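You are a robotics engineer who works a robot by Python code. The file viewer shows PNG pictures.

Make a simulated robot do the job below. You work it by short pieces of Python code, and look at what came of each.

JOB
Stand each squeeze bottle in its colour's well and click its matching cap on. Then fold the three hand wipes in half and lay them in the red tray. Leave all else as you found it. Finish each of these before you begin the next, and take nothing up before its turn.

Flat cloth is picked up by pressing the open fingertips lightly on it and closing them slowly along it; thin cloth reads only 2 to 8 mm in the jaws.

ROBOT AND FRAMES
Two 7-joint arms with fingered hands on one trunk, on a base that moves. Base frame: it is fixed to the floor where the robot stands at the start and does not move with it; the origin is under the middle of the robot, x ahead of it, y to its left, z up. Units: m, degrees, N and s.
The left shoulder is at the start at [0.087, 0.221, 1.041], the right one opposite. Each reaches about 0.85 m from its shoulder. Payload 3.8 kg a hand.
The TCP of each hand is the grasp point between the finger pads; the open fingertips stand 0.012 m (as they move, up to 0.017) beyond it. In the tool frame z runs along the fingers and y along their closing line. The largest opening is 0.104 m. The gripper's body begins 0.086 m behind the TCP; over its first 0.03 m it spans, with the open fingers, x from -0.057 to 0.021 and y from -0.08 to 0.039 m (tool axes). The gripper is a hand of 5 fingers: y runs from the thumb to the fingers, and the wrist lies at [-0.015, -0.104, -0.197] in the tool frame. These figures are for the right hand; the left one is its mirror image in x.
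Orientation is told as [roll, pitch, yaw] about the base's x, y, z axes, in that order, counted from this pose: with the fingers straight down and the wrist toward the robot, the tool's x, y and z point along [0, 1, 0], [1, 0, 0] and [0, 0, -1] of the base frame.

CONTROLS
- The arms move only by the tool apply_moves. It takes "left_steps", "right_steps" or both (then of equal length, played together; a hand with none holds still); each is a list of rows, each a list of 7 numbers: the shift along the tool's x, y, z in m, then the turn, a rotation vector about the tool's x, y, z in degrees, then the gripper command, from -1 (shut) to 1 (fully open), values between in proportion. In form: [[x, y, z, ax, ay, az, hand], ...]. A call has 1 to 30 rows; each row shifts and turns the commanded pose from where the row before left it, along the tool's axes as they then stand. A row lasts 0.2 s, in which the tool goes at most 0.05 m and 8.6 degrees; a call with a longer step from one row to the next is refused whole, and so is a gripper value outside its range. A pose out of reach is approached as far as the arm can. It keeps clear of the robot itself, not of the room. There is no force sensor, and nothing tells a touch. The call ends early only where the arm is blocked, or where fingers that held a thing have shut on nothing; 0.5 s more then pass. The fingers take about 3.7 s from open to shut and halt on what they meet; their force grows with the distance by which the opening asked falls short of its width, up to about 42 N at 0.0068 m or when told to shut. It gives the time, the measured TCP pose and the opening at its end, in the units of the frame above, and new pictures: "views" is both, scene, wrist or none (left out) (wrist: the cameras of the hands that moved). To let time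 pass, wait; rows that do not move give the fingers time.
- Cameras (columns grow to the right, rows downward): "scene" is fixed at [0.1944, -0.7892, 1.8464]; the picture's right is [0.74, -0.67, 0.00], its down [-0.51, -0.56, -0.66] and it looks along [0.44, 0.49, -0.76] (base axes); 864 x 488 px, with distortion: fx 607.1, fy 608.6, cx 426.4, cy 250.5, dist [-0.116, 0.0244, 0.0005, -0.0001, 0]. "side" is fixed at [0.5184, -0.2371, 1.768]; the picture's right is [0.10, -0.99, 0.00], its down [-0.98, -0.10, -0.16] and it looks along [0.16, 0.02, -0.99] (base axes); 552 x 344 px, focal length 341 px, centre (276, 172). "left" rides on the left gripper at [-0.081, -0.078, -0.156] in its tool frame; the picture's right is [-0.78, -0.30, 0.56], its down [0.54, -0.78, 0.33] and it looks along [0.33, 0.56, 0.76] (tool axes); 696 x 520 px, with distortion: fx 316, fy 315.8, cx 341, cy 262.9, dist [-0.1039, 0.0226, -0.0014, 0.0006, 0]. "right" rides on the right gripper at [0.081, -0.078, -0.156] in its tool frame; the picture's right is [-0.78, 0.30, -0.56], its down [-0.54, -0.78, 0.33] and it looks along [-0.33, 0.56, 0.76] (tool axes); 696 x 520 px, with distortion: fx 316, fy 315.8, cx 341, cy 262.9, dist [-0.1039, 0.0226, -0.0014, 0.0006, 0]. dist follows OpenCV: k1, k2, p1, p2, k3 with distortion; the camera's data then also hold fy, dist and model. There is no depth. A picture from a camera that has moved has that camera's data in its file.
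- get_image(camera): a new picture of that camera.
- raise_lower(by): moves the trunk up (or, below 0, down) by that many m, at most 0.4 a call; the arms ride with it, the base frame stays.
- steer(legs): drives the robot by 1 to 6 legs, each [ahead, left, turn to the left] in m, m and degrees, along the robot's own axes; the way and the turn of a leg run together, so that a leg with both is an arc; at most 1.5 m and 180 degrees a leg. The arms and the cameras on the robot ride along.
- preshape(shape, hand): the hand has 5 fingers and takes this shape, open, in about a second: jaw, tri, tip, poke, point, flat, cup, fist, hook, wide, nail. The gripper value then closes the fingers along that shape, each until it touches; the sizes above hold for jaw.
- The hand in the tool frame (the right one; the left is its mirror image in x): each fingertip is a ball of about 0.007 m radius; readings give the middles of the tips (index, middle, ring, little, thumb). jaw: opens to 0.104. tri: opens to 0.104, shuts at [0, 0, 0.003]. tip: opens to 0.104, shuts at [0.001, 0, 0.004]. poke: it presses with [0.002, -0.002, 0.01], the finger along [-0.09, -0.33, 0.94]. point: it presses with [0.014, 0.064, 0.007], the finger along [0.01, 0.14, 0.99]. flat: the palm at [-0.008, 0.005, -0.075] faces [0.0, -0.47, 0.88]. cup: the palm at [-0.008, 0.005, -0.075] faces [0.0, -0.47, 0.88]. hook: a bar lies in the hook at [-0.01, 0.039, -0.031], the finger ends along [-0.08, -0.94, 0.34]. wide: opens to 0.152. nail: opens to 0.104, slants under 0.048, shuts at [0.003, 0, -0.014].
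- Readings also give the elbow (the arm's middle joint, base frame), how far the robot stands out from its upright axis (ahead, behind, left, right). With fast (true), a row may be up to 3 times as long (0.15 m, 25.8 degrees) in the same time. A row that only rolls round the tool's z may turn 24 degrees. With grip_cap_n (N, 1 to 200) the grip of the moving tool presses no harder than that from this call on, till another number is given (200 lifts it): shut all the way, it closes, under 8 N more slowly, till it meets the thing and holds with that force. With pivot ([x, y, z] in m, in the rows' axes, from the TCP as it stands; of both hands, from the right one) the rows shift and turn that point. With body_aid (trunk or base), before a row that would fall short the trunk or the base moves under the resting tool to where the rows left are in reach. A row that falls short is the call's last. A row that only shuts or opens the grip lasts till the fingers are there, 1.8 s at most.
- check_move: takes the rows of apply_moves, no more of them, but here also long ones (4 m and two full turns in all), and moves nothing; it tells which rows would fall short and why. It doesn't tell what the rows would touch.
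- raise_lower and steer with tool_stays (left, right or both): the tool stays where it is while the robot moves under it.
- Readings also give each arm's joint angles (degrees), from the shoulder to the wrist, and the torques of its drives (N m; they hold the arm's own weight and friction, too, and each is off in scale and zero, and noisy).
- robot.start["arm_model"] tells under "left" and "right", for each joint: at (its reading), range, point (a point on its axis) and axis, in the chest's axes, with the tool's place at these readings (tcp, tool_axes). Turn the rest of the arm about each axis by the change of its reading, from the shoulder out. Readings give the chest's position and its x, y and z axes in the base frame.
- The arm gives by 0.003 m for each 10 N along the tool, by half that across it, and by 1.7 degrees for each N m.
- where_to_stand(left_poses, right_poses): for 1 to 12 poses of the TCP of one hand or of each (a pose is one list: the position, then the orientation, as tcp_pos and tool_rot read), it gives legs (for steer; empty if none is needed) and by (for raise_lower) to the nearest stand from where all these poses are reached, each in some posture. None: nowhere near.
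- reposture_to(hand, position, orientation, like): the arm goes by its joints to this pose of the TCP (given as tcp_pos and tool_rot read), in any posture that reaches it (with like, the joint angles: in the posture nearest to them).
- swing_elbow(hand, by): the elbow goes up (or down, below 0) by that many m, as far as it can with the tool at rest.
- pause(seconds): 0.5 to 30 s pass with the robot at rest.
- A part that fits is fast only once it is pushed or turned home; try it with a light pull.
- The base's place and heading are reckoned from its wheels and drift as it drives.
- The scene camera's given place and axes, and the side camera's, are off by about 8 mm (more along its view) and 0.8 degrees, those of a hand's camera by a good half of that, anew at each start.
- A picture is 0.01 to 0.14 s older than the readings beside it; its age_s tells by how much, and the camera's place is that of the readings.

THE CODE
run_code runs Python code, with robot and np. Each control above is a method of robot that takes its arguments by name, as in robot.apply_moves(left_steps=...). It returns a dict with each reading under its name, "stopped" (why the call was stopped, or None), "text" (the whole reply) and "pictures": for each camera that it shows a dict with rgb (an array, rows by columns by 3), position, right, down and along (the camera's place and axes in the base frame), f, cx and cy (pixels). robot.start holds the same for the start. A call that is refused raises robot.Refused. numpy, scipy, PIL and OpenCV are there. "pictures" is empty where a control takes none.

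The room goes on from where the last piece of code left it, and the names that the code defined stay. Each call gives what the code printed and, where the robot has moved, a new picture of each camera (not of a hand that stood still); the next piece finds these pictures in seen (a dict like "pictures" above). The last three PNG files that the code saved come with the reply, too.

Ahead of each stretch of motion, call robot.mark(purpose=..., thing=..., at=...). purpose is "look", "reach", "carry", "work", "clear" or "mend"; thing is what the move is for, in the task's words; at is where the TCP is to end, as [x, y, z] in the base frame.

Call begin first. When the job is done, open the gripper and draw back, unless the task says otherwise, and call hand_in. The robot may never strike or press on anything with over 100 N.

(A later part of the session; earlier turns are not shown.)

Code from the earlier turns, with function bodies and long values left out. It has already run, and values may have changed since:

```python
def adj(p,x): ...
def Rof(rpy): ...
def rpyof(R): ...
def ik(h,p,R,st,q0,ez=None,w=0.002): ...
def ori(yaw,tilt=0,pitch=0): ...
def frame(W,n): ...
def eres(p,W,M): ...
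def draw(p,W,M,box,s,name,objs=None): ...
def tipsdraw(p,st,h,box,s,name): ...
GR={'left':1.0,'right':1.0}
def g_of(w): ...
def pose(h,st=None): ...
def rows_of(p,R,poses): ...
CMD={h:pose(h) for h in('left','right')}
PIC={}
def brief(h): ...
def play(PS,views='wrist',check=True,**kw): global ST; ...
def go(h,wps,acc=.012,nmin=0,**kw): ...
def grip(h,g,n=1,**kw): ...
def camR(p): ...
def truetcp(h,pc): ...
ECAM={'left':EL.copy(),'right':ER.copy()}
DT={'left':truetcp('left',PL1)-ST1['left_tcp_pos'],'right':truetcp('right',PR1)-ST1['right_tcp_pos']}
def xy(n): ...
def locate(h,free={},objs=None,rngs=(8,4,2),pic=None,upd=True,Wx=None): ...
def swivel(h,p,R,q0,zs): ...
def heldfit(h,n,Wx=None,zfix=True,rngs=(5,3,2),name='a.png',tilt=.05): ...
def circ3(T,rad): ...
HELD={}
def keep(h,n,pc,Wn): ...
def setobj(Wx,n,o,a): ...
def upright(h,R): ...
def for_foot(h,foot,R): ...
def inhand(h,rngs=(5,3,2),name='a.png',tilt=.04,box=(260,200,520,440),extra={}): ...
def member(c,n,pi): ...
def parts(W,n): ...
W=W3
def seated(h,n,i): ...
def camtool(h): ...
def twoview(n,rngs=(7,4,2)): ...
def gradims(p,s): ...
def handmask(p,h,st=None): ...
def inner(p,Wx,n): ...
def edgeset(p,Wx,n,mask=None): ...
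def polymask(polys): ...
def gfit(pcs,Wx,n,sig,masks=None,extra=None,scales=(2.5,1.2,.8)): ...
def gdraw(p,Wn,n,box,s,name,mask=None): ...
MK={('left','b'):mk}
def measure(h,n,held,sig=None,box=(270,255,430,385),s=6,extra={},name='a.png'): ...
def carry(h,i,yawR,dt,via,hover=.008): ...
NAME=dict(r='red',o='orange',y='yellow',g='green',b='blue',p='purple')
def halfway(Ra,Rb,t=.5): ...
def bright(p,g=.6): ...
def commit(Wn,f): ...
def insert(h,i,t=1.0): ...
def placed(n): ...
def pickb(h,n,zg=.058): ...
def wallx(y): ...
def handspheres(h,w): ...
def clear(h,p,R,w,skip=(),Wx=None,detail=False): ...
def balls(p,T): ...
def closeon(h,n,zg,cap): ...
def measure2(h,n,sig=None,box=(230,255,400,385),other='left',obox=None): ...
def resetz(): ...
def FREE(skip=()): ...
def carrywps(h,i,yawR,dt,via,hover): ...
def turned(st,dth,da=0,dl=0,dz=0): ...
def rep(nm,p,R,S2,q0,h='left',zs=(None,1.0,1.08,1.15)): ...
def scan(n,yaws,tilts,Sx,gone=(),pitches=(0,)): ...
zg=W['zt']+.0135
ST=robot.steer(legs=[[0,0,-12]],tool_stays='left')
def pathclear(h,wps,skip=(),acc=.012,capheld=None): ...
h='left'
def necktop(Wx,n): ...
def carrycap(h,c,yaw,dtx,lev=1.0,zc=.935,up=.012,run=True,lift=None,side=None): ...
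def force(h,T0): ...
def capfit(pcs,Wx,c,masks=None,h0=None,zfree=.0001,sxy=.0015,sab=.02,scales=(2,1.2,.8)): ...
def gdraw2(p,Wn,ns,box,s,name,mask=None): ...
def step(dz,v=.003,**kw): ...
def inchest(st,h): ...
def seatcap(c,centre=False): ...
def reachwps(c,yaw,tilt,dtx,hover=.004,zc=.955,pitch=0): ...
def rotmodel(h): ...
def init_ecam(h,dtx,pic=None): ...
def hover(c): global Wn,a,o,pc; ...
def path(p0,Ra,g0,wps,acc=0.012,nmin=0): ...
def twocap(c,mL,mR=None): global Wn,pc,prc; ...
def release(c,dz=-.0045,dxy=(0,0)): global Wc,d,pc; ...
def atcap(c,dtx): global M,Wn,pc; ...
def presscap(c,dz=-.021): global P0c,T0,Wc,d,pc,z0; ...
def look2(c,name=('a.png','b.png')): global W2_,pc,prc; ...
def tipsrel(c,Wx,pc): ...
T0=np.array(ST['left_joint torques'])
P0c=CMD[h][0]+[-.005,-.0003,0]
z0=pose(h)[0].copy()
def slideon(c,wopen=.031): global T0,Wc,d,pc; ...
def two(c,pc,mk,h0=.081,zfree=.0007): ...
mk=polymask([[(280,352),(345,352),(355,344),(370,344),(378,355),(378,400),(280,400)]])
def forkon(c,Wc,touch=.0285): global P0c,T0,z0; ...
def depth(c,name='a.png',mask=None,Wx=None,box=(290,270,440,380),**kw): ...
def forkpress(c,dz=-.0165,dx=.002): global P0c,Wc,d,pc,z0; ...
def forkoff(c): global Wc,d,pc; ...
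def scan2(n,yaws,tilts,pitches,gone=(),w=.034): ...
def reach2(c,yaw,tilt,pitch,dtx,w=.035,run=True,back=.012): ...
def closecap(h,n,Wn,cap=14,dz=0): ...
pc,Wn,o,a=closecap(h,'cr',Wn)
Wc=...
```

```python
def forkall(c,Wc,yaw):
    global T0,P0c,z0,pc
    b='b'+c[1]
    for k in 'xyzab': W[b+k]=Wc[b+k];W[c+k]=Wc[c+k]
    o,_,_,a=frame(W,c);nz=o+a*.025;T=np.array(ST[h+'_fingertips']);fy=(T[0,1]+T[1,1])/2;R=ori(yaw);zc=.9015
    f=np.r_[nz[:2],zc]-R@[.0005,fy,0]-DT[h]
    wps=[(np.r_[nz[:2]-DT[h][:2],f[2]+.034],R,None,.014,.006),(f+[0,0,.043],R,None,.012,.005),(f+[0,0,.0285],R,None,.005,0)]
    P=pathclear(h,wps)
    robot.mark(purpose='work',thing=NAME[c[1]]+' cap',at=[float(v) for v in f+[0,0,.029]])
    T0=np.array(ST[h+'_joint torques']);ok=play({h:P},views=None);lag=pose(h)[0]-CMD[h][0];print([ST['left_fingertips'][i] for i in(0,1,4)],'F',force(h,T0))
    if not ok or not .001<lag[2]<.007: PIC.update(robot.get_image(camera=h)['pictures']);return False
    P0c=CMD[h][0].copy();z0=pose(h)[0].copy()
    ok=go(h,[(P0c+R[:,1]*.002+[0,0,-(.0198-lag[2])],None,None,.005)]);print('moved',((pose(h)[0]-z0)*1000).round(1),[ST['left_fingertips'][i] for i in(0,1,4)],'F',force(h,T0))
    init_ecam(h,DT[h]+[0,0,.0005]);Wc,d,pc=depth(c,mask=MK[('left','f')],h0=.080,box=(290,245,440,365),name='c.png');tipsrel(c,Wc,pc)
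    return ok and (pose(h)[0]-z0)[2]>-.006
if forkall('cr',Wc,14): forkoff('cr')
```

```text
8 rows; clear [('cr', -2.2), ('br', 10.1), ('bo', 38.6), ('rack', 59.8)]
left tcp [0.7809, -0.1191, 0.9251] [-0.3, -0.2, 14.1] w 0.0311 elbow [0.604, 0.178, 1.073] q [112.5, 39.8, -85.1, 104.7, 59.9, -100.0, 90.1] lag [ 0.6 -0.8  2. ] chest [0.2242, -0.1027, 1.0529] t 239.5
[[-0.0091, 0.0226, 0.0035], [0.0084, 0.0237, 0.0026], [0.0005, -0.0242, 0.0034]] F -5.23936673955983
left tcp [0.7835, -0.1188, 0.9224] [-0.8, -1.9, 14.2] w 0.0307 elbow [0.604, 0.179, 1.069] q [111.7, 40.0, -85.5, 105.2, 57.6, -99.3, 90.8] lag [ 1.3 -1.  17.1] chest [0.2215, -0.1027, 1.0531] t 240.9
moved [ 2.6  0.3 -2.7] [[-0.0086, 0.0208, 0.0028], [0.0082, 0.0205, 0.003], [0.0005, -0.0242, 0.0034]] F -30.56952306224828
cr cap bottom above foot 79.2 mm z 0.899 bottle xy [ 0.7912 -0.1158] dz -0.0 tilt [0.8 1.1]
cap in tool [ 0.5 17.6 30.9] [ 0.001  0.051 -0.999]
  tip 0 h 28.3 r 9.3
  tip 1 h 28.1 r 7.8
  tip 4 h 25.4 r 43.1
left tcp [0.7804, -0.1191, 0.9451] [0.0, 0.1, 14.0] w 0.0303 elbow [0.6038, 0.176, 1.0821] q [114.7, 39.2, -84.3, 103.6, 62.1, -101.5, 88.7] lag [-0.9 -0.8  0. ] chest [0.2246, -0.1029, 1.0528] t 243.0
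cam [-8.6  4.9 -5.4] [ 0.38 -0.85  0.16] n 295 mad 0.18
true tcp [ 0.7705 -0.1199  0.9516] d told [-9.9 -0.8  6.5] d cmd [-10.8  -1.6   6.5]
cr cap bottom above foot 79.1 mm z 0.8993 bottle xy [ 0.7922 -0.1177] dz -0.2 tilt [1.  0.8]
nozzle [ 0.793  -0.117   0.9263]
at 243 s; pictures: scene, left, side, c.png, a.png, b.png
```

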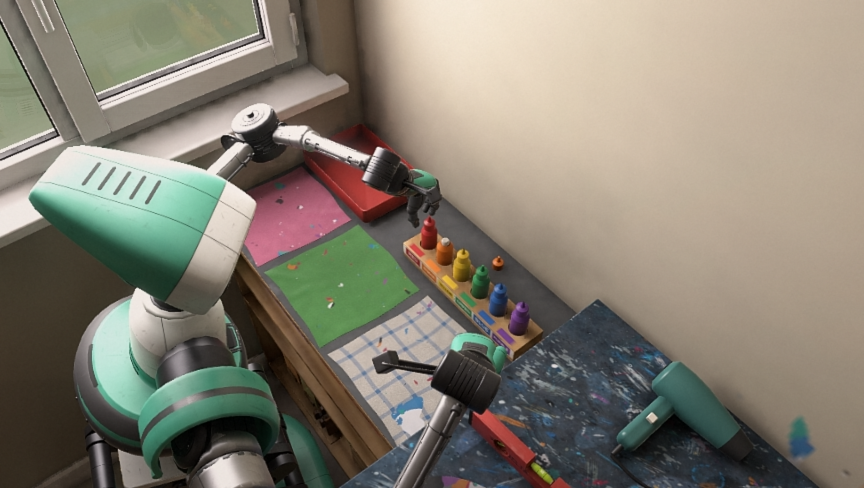

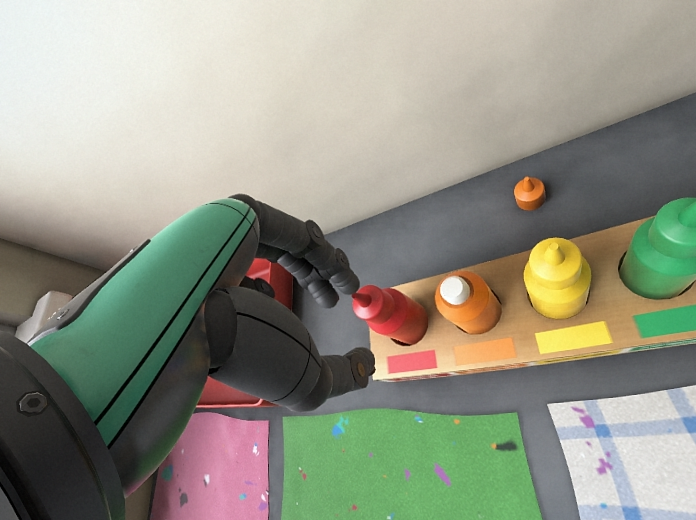

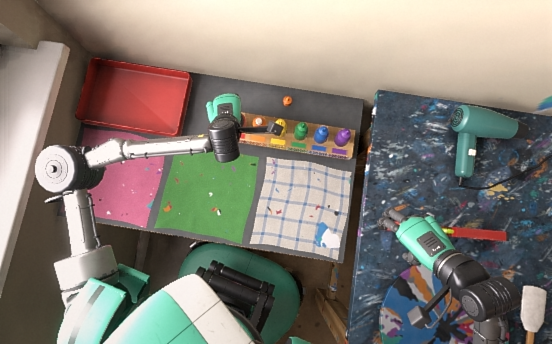

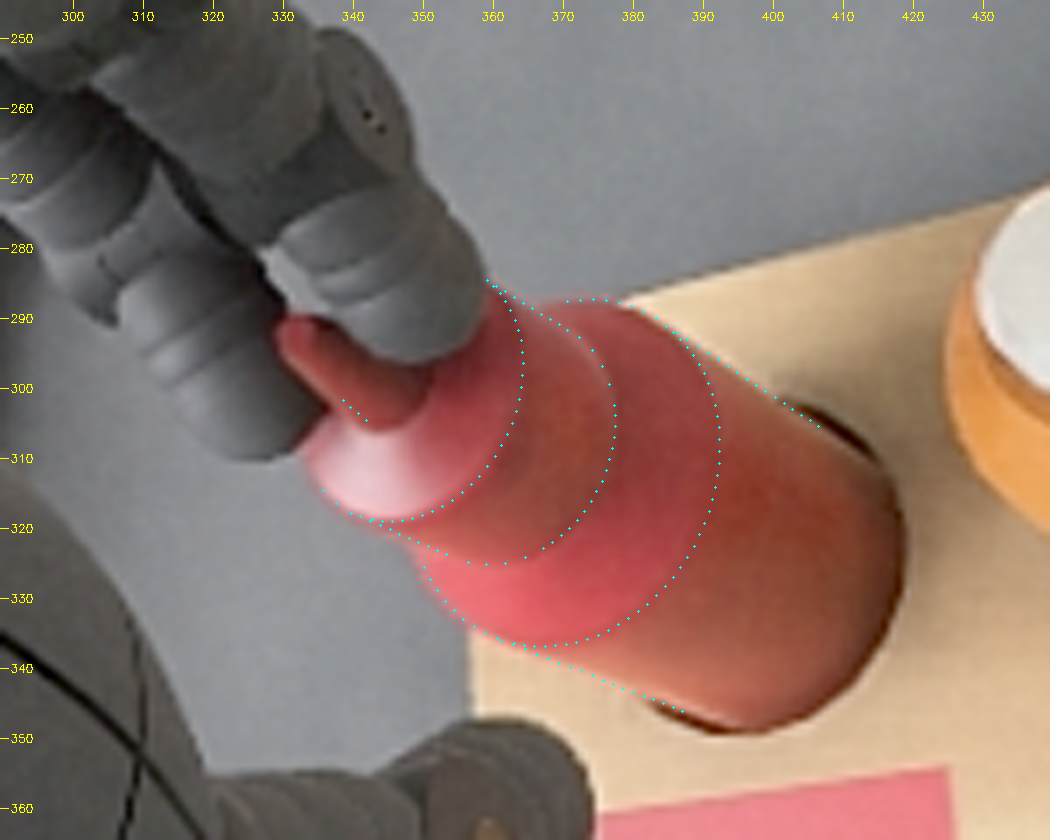

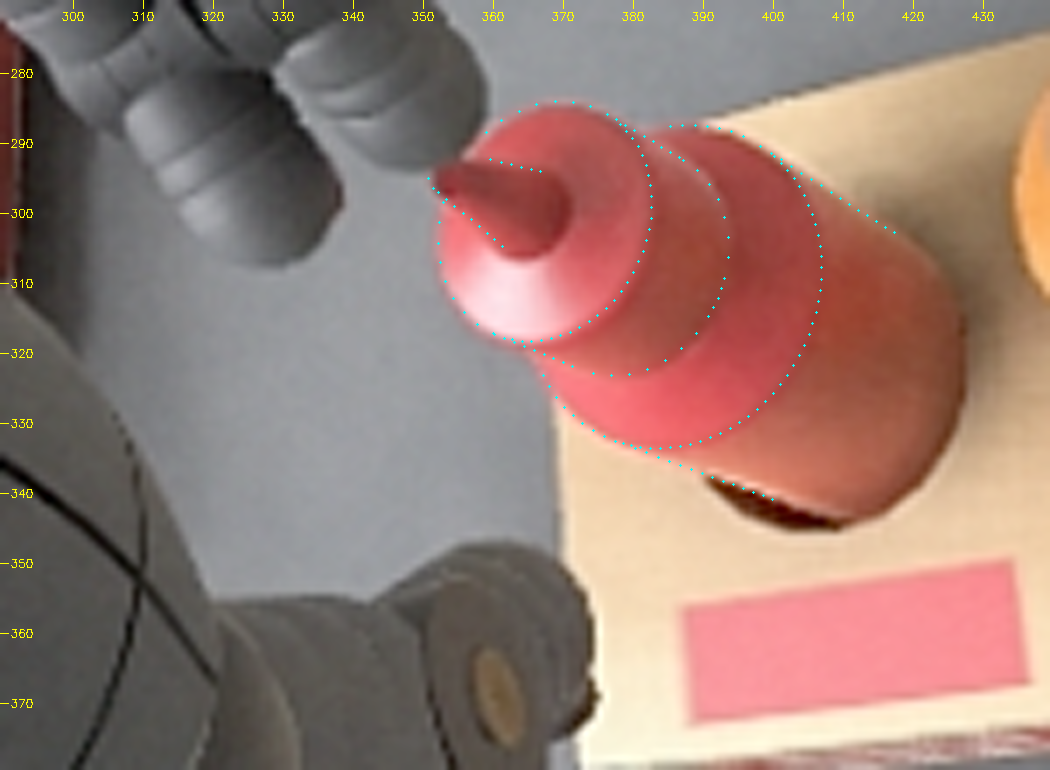

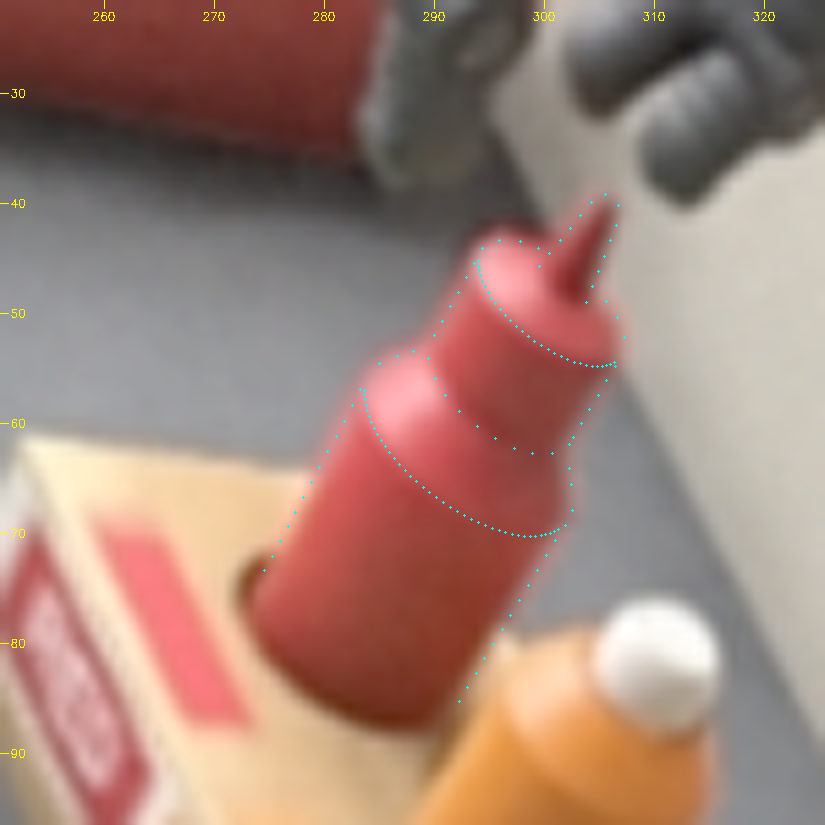

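```python
reach2('co',53,-11,3,(-.0125,.0005,.010),run=False,back=.006)
R=ori(53,-11,3);print(clear(h,np.r_[xy('co'),zg+.001],R,.034,skip=['co'],detail=True));q,e,pts=ik(h,np.r_[xy('co'),zg]-np.array((-.0125,.0005,.010)),R,ST,np.array([102,7,-90,50,51,-93,112.]));print(q.round(0),pts[3],np.linalg.norm(pts[5]-pts[1]))
```

```text
[('cr', 12.1), ('cr', 13.0), ('cr', 29.3), ('cy', 37.3), ('cy', 41.0), ('wall', 26.9), ('wall', 18.0), ('wall', 14.4), ('wall', 12.6), ('wall', 11.2), ('wall', 11.0), ('co', 6.2), ('co', 4.5)]
every row is in reach
left fingertips at the last pose, as now bent (base frame): [[0.916, -0.231, 0.811], [0.902, -0.221, 0.808], [0.864, -0.225, 0.865], [0.853, -0.218, 0.869], [0.88, -0.263, 0.813]
[('table', 3.7), ('wall', 10.3), ('cg', 13.4), ('cy', 13.5)]
[102.  -1. -89.  40.  51. -91. 114.] [ 0.5957 -0.0264  1.0222] 0.6027875273688763
at 243 s; pictures: scene, side
```

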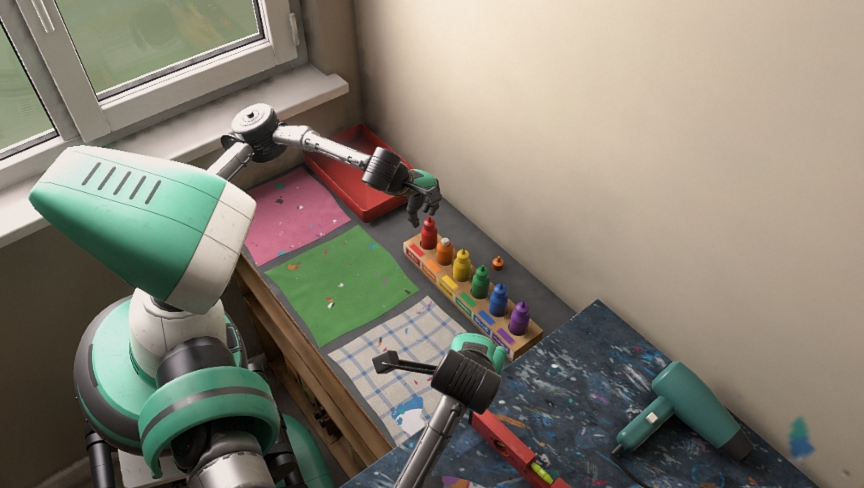

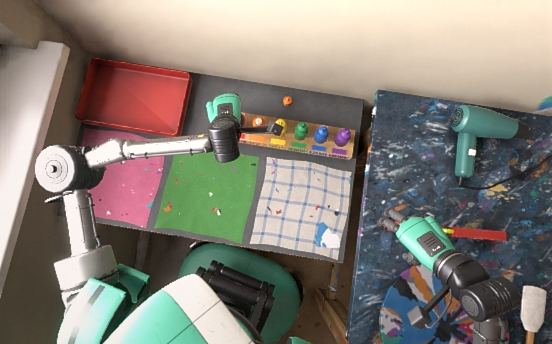

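```python
for nm,p,R in[('red',np.array([.8838,-.196,.8224]),ori(50,-8,1)),('orange',np.r_[xy('co'),zg],ori(53,-11,3)),('orange',np.r_[xy('co'),zg],ori(51,-11,2))]:
    X=p+R@[-.081,-.078,-.156];print(nm,X.round(3),round((wallx(X[1])-X[0])*1000,1),clear(h,p,R,.034,skip=['co'],detail=True))
```

```text
red [ 0.88  -0.291  0.989] 44.6 [('table', 4.0), ('cy', 9.2), ('wall', 10.7), ('by', 19.9)]
orange [ 0.88  -0.329  0.995] 41.7 [('table', 2.7), ('wall', 10.3), ('cg', 12.7), ('cy', 13.2)]
orange [ 0.876 -0.331  0.994] 46.1 [('table', 3.1), ('wall', 9.6), ('cg', 10.7), ('cy', 12.1)]
at 243 s; pictures: none, as the robot has not moved
```

```python
reach2('co',52,-11,2.5,(-.0125,.0005,.010),back=.006)
```

```text
[('cr', 12.1), ('cr', 13.1), ('cr', 29.7), ('cy', 37.0), ('cy', 41.5), ('wall', 26.1), ('wall', 17.4), ('wall', 13.9), ('wall', 12.2), ('wall', 10.9), ('wall', 10.6), ('co', 6.1), ('co', 4.5)]
every row is in reach
left fingertips at the last pose, as now bent (base frame): [[0.916, -0.232, 0.812], [0.903, -0.221, 0.808], [0.864, -0.226, 0.865], [0.853, -0.218, 0.869], [0.88, -0.263, 0.813]
left tcp [0.8937, -0.244, 0.8149] [-11.1, 2.4, 51.5] w 0.0322 elbow [0.5909, -0.038, 1.0241] q [102.5, -3.3, -91.0, 37.1, 52.5, -89.9, 113.2] lag [-1.2 -0.9 -0.5] chest [0.2247, -0.103, 1.0526] t 246.7
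cam [-12.1   5.5  -1.9] [0.39 0.13 0.21] n 71 mad 0.23
true tcp [ 0.882  -0.2433  0.8254] d told [-11.7   0.7  10.5] d cmd [-12.9  -0.3  10. ]
cap from tcp (tool) [-0.9 -0.1  3.2] [('co', 4.0), ('table', 6.0), ('wall', 11.5), ('cy', 12.6)]
at 247 s; pictures: scene, left, side, a.png
```

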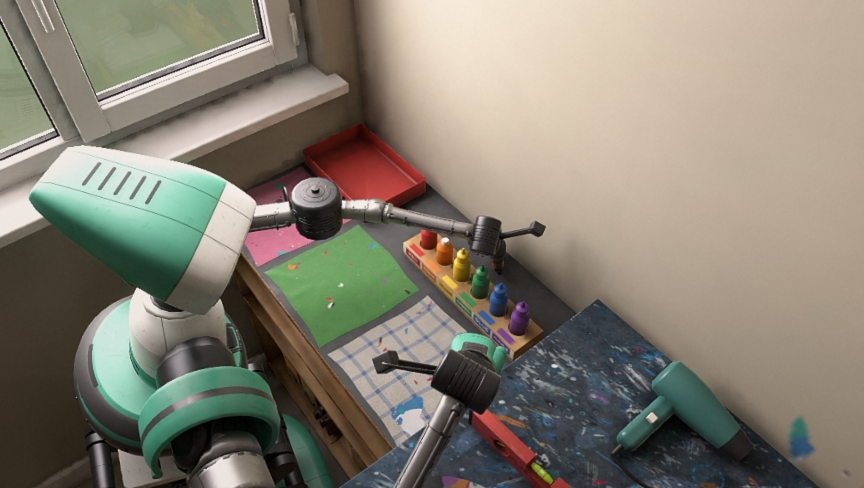

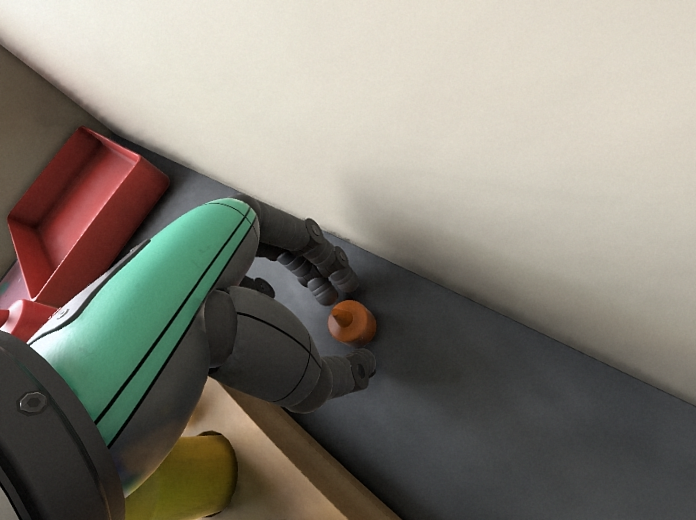

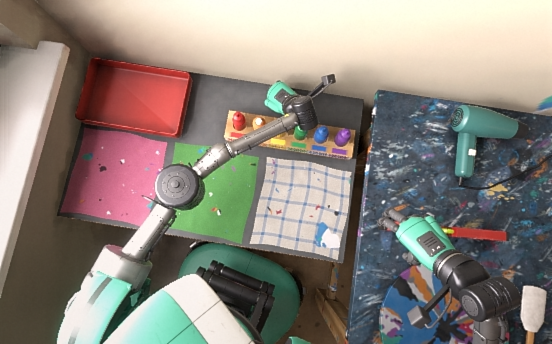

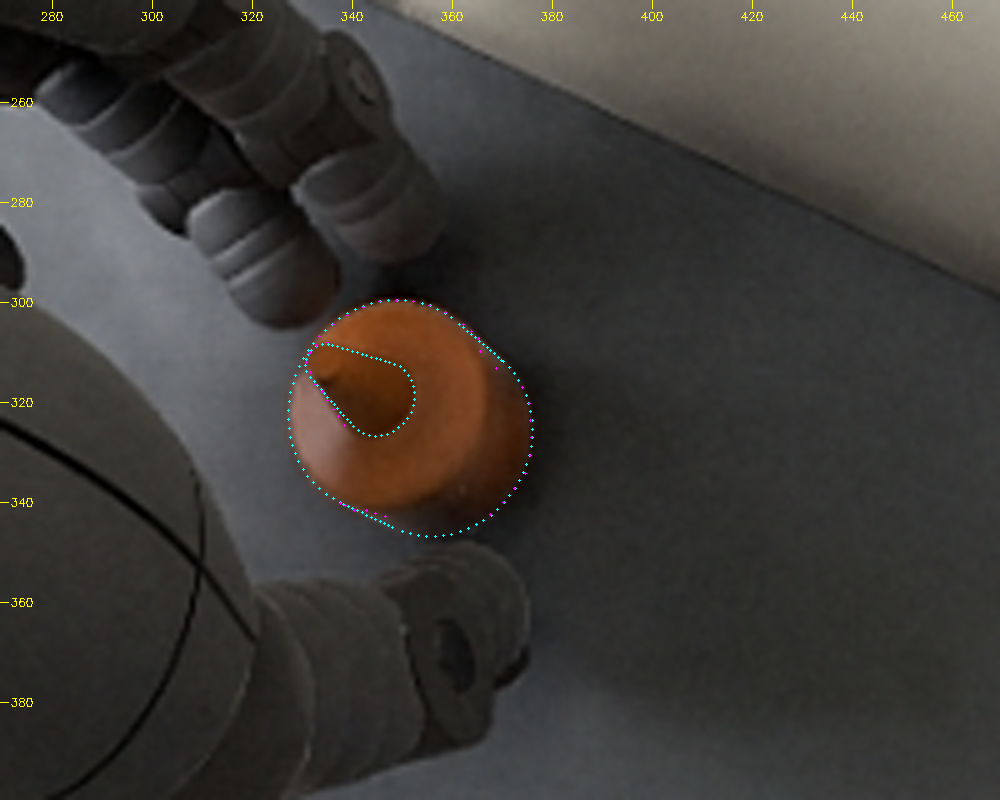

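```python
pc,Wn,o,a=closecap(h,'co',Wn,dz=.0008)
carrycap(h,'co',6,(-.0105,-.0012,.007),lev=.7,up=.010,run=False,side=(-.004,.002,0),zc=.945)
R=Rof([0,0,6])@(Rof([0,0,rpyof(CMD[h][1])[2]]).T@CMD[h][1]);R=halfway(R,upright(h,R),.7);print(clear(h,np.r_[xy('bo'),.915],R,.031,skip=['co','bo'],detail=True))
```

```text
left tcp [0.8943, -0.2449, 0.8131] [-11.1, 2.4, 51.5] w 0.0174 elbow [0.5899, -0.0399, 1.0229] q [102.3, -3.8, -91.0, 36.2, 52.4, -89.5, 113.0] lag [-1.  -0.8 -0.1] chest [0.2247, -0.103, 1.0525] t 248.6
[-0.0079, 0.0156, 0.0038] [0.0092, 0.0169, 0.0033] [0.0001, -0.0148, 0.0026]
[0.0028 0.0017 0.0142] [-0.2145 -0.1461 -0.9657]
15 rows; clear [('table', 11.1), ('wall', 12.8), ('cy', 15.3), ('bo', 15.8), ('cg', 17.1)]
[108.  40. -79.  99.  65. -87.  85.] 0.0 [0.605 0.18  1.058] 0.447 [-12.1   6.6   5.9]
[('cr', 8.7), ('br', 28.3), ('cy', 36.7), ('by', 37.6)]
at 249 s; pictures: scene, left, side, b.png
```

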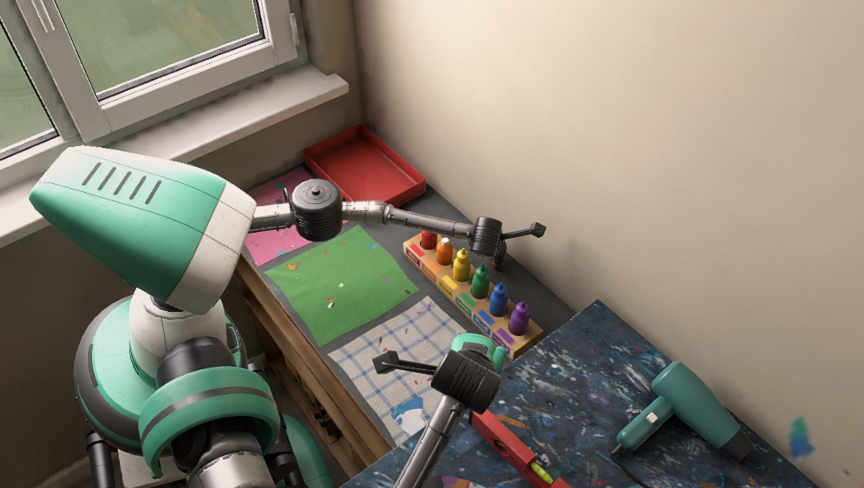

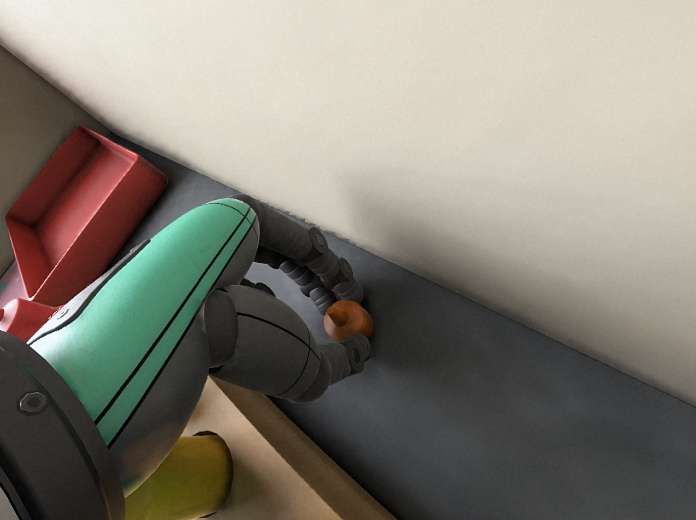

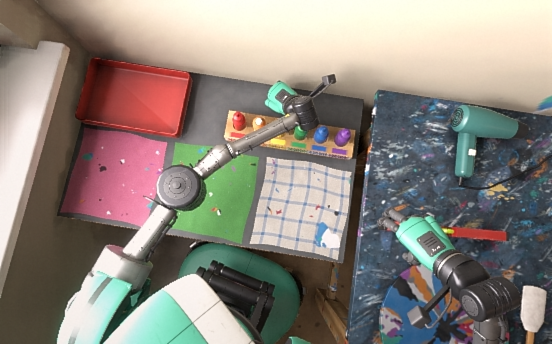

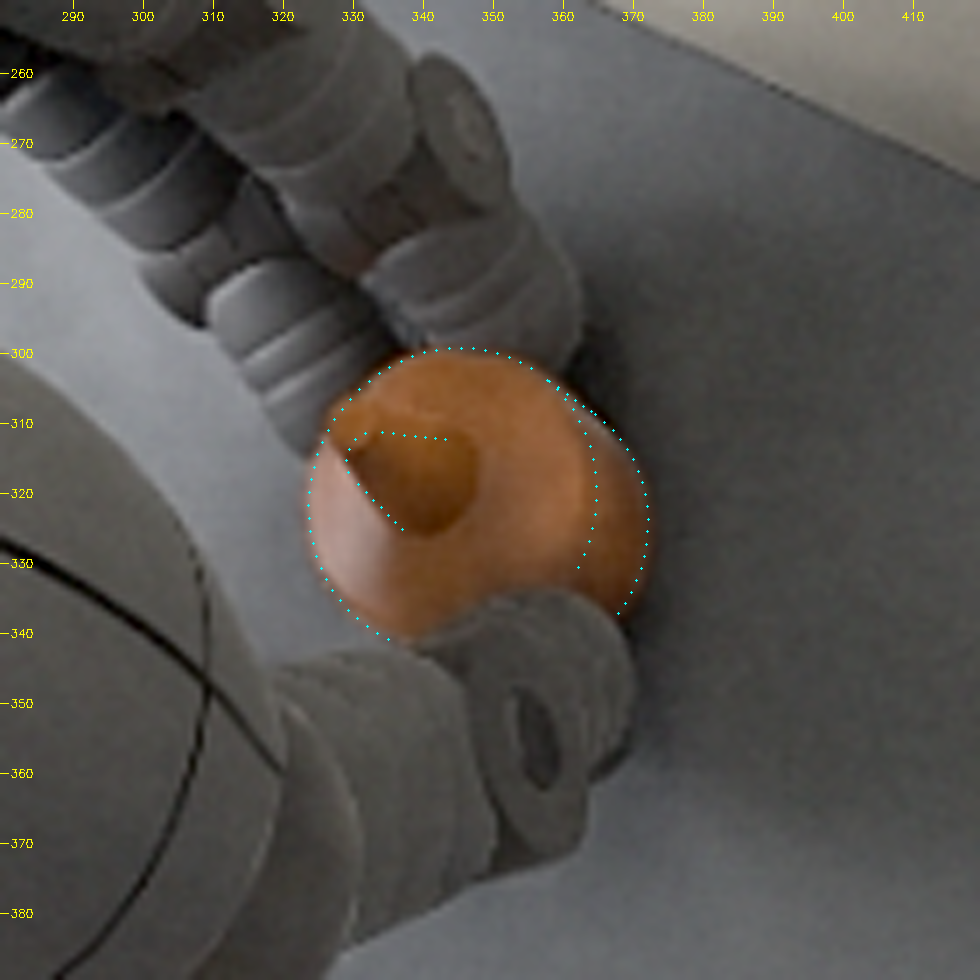

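```python
Wn=gfit([pc],W,'co',dict(x=.002,y=.002,a=.005,b=.005),[MK[(h,'c')]]);keep(h,'co',pc,Wn);print(HELD[h]['ot'],HELD[h]['at']);gdraw(pc,Wn,'co',(280,250,420,390),7,'b.png',MK[(h,'c')])
R=ori(8,-11,2.5);print(clear(h,np.r_[xy('bo'),.914],R,.031,skip=['co','bo'],detail=True))
if carrycap(h,'co',8,(-.0105,-.0012,.007),lev=0,up=.010,side=(-.004,.002,0),zc=.942): hover('co');print([ST['left_fingertips'][i] for i in(0,1,4)])
```

```text
[0.0026 0.0008 0.0143] [-0.191  -0.0416 -0.9807]
[('cr', 8.9), ('br', 28.1), ('cy', 36.2), ('by', 36.6)]
15 rows; clear [('table', 10.7), ('wall', 12.8), ('cy', 15.1), ('cg', 16.9), ('bo', 17.3)]
[110.  40. -82. 102.  61. -88.  89.] 0.0 [0.605 0.178 1.062] 0.437 [-11.    2.5   8. ]
left tcp [0.7966, -0.173, 0.9262] [-11.0, 2.3, 8.0] w 0.0174 elbow [0.6078, 0.1679, 1.0629] q [110.0, 37.7, -82.5, 100.2, 60.9, -88.0, 89.1] lag [-0.3 -1.4 -0.6] chest [0.2247, -0.1029, 1.0525] t 252.0
cam [-6.9  3.7 -5. ] [ 0.2  -0.22 -0.02] n 299 mad 0.18
true tcp [ 0.7865 -0.1733  0.9333] d told [-10.1  -0.3   7.1] d cmd [-10.4  -1.7   6.5]
co foot [ 0.7861 -0.1729  0.9183] shift [-0.7  0.6 -0.3] tilt [ 3.05 -0.43] axis at tcp (tool) [ 0.2  0.4 -0. ]
neck [ 0.7866 -0.1727  0.9092] [-0.6  0.7] cap-neck [-0.5 -0.2  9.1] neck-well [ 0.4  0.7 60.6]
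[[-0.0079, 0.0156, 0.0038], [0.0092, 0.0169, 0.0033], [0.0001, -0.0148, 0.0026]]
at 252 s; pictures: scene, left, side, b.png, a.png
```

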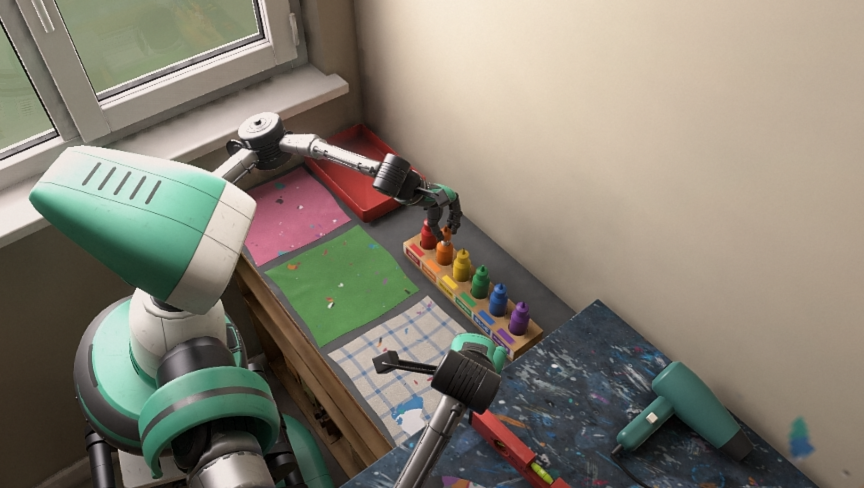

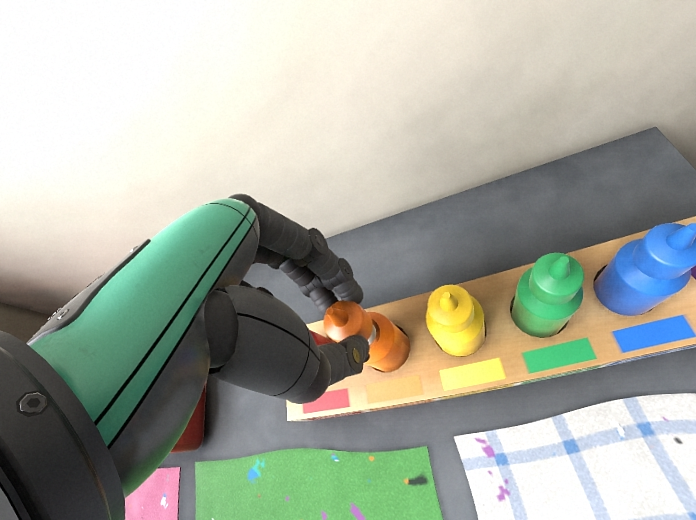

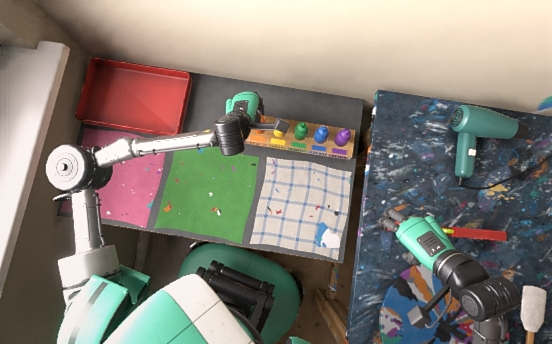

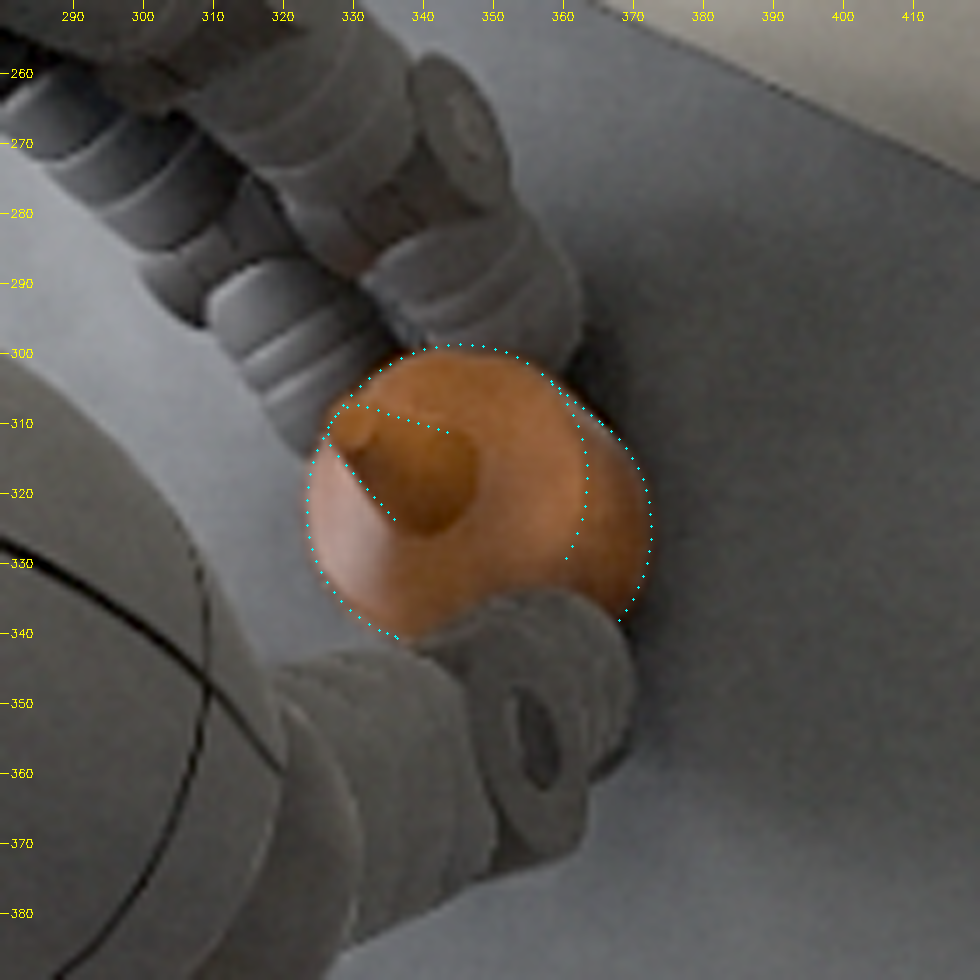

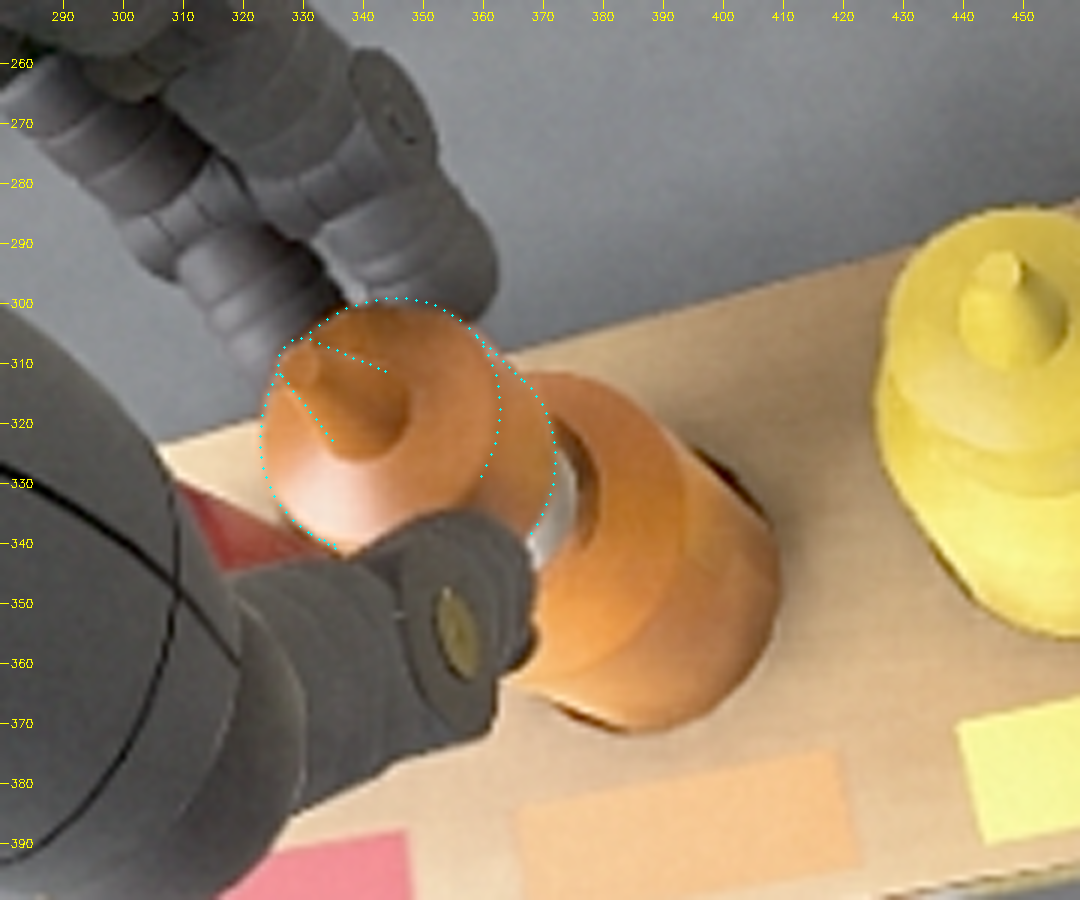

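```python
HELD[h]['at']=HELD[h]['at']*.5+.5*(CMD[h][1].T@[0,0,1]);HELD[h]['at']/=np.linalg.norm(HELD[h]['at'])
if slideon('co'): Wc,d=two('co',pc,mk)
```

```text
rack 0.7803 -0.2587 -3.97 bg top [ 1.  -0.4 60.6] bp top [ 2.  -0.3 60.6] bo top [ 0.4  0.7 60.6] br top [ 2.6 -0.9 60.6] bb top [-0.8  0.9 60.6] by top [-0.5  0.  60.6]
left tcp [0.7973, -0.1732, 0.9097] [-11.5, 1.4, 8.0] w 0.0174 elbow [0.608, 0.1711, 1.0551] q [108.1, 38.6, -83.3, 101.7, 58.3, -86.3, 90.6] lag [ 0.1 -1.7  0.5] chest [0.2244, -0.1031, 1.0526] t 253.1
extra lag [ 0.4 -0.3  1.1] F -1.3 [[-0.0079, 0.0156, 0.0038], [0.0085, 0.0158, 0.0026], [0.0, -0.017, 0.0034]]
left tcp [0.7968, -0.1729, 0.9095] [-11.5, 1.5, 8.1] w 0.0303 elbow [0.608, 0.172, 1.055] q [108.1, 38.6, -83.3, 101.9, 58.3, -86.4, 90.6] lag [-0.4 -1.4  0.3] chest [0.2247, -0.103, 1.0526] t 255.3
[[-0.0093, 0.0224, 0.0045], [0.0096, 0.0227, 0.0035], [0.0013, -0.0239, 0.0032]]
cam [-6.7  4.3 -4.8] [ 0.02 -0.16 -0.12] n 282 mad 0.18
true tcp [ 0.7867 -0.173   0.9164] d told [-10.1  -0.1   6.9] d cmd [-10.5  -1.6   7.2]
co cap bottom above foot 80.6 mm z 0.9011 bottle xy [ 0.7866 -0.1734] dz -0.0 tilt [1.6 0.9]
cap - well [ 1.   0.2 52.5]
cap in tool [ 2.9  0.9 15. ] [-0.188  0.003 -0.982]
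  tip 0 h 12.7 r 23.7
  tip 1 h 10.1 r 23.4
  tip 4 h 11.8 r 24.9
co cap bottom above foot 80.8 mm z 0.9007 bottle xy [ 0.7868 -0.1733] dz -0.6 tilt [1.6 0.8]
nozzle [ 0.7881 -0.1726  0.9276]
at 255 s; pictures: scene, left, side, a.png, b.png
```

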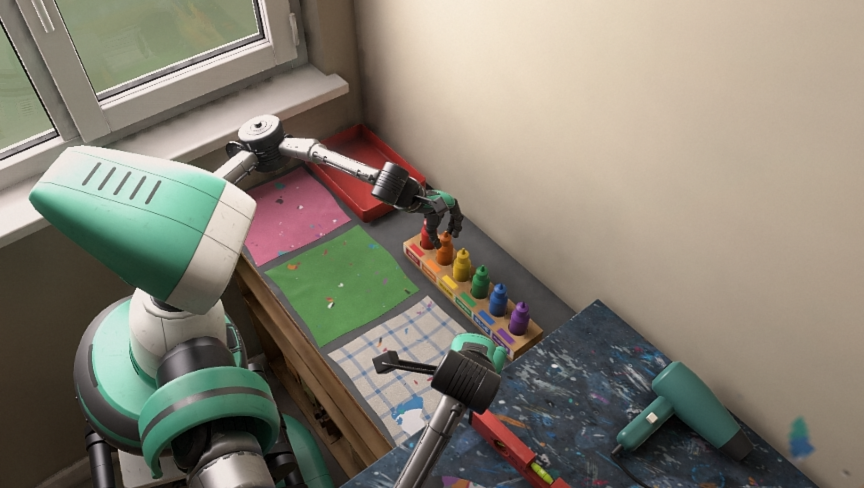

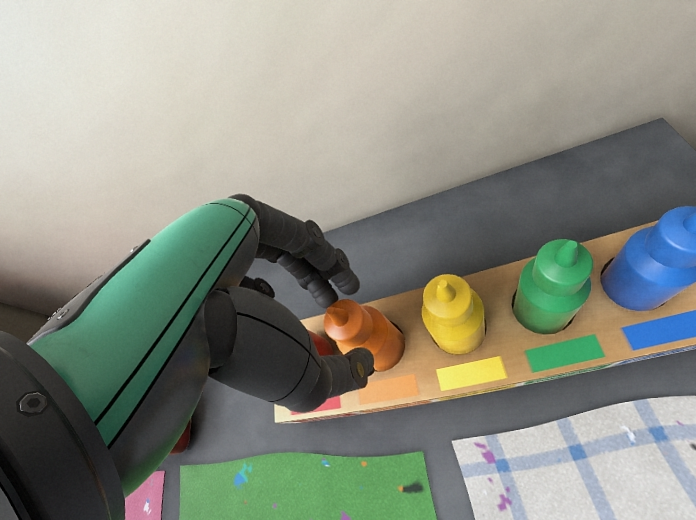

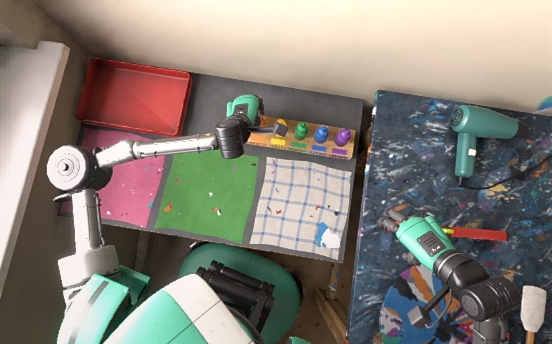

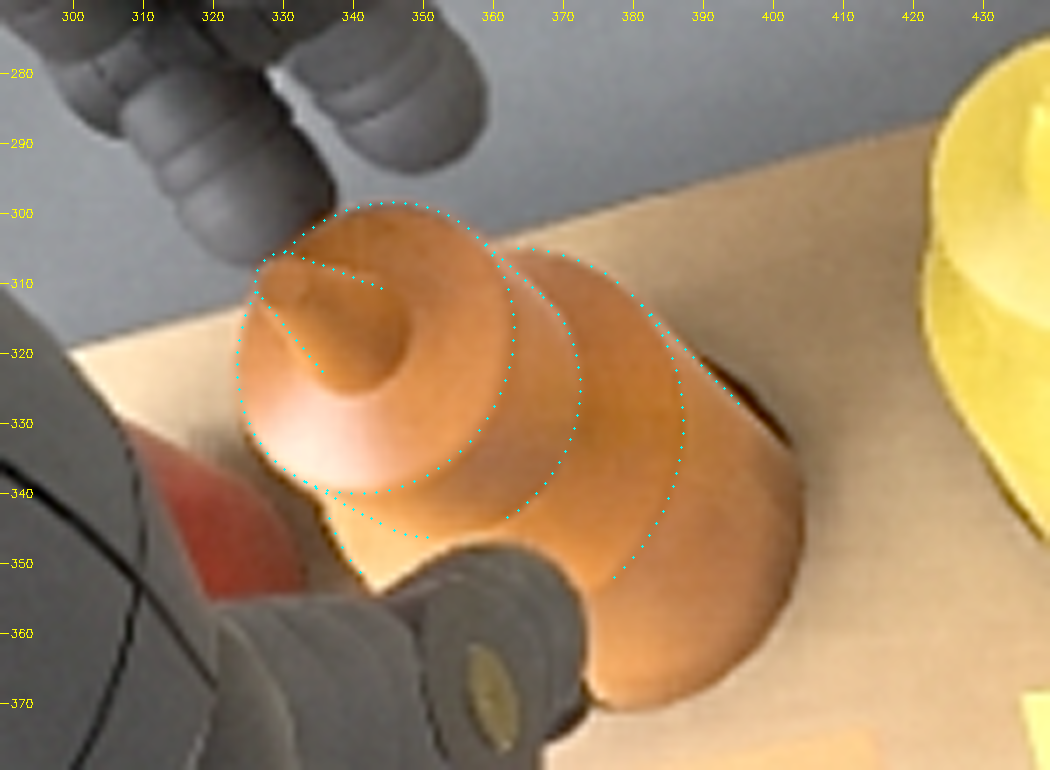

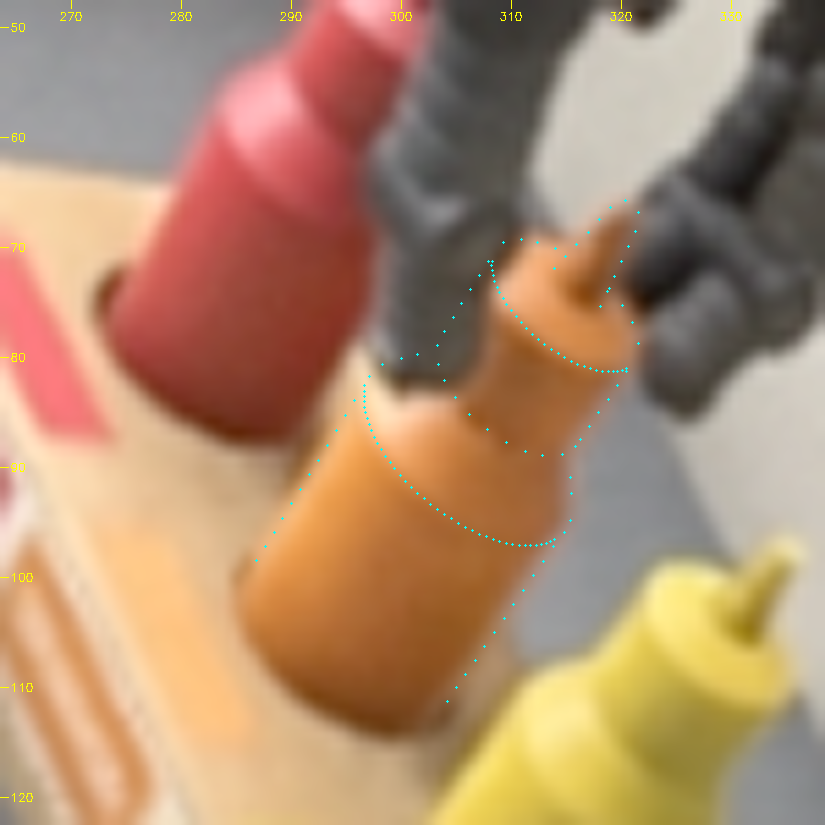

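```python
if forkall('co',Wc,8): forkoff('co')
```

```text
10 rows; clear [('co', -2.2), ('bo', 9.5), ('cr', 15.0), ('br', 30.8), ('cy', 31.2)]
left tcp [0.7762, -0.1752, 0.9251] [-0.2, -0.5, 8.1] w 0.0307 elbow [0.614, 0.1359, 1.0729] q [112.1, 31.5, -84.8, 99.4, 59.0, -98.1, 87.8] lag [-0.1 -0.5  2.3] chest [0.2245, -0.1029, 1.0527] t 257.6
[[-0.0093, 0.0224, 0.0045], [0.0096, 0.0227, 0.0035], [0.0013, -0.0239, 0.0032]] F -6.427233930077312
left tcp [0.7787, -0.1755, 0.922] [-0.8, -1.9, 8.3] w 0.0311 elbow [0.614, 0.1371, 1.073] q [112.1, 31.7, -86.3, 99.6, 57.7, -96.6, 88.9] lag [ 0.4 -1.1 16.7] chest [0.2215, -0.1023, 1.0535] t 258.9
moved [ 2.5 -0.3 -3.1] [[-0.0095, 0.0206, 0.0035], [0.0088, 0.0201, 0.002], [0.0013, -0.0239, 0.0032]] F -28.97743292158861
co cap bottom above foot 78.5 mm z 0.8984 bottle xy [ 0.7862 -0.1732] dz 0.0 tilt [1.2 1.5]
cap in tool [ 1.1 17.  32. ] [ 0.009  0.058 -0.998]
  tip 0 h 28.5 r 11.0
  tip 1 h 30.1 r 7.5
  tip 4 h 26.3 r 42.5
left tcp [0.7763, -0.1754, 0.9445] [-0.1, 0.0, 8.2] w 0.03 elbow [0.6129, 0.1331, 1.0818] q [113.9, 30.8, -83.8, 97.9, 61.0, -99.4, 86.4] lag [-1.  -0.7 -0.3] chest [0.2246, -0.1028, 1.0532] t 260.4
cam [-7.1  5.8 -3.7] [ 0.32 -0.39 -0.1 ] n 293 mad 0.27
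true tcp [ 0.7666 -0.1754  0.9521] d told [-9.7 -0.   7.6] d cmd [-10.7  -0.7   7.3]
co cap bottom above foot 78.8 mm z 0.8991 bottle xy [ 0.7866 -0.1729] dz -0.2 tilt [1.1 1. ]
nozzle [ 0.7875 -0.1721  0.926 ]
at 260 s; pictures: scene, left, side, c.png, a.png, b.png
```

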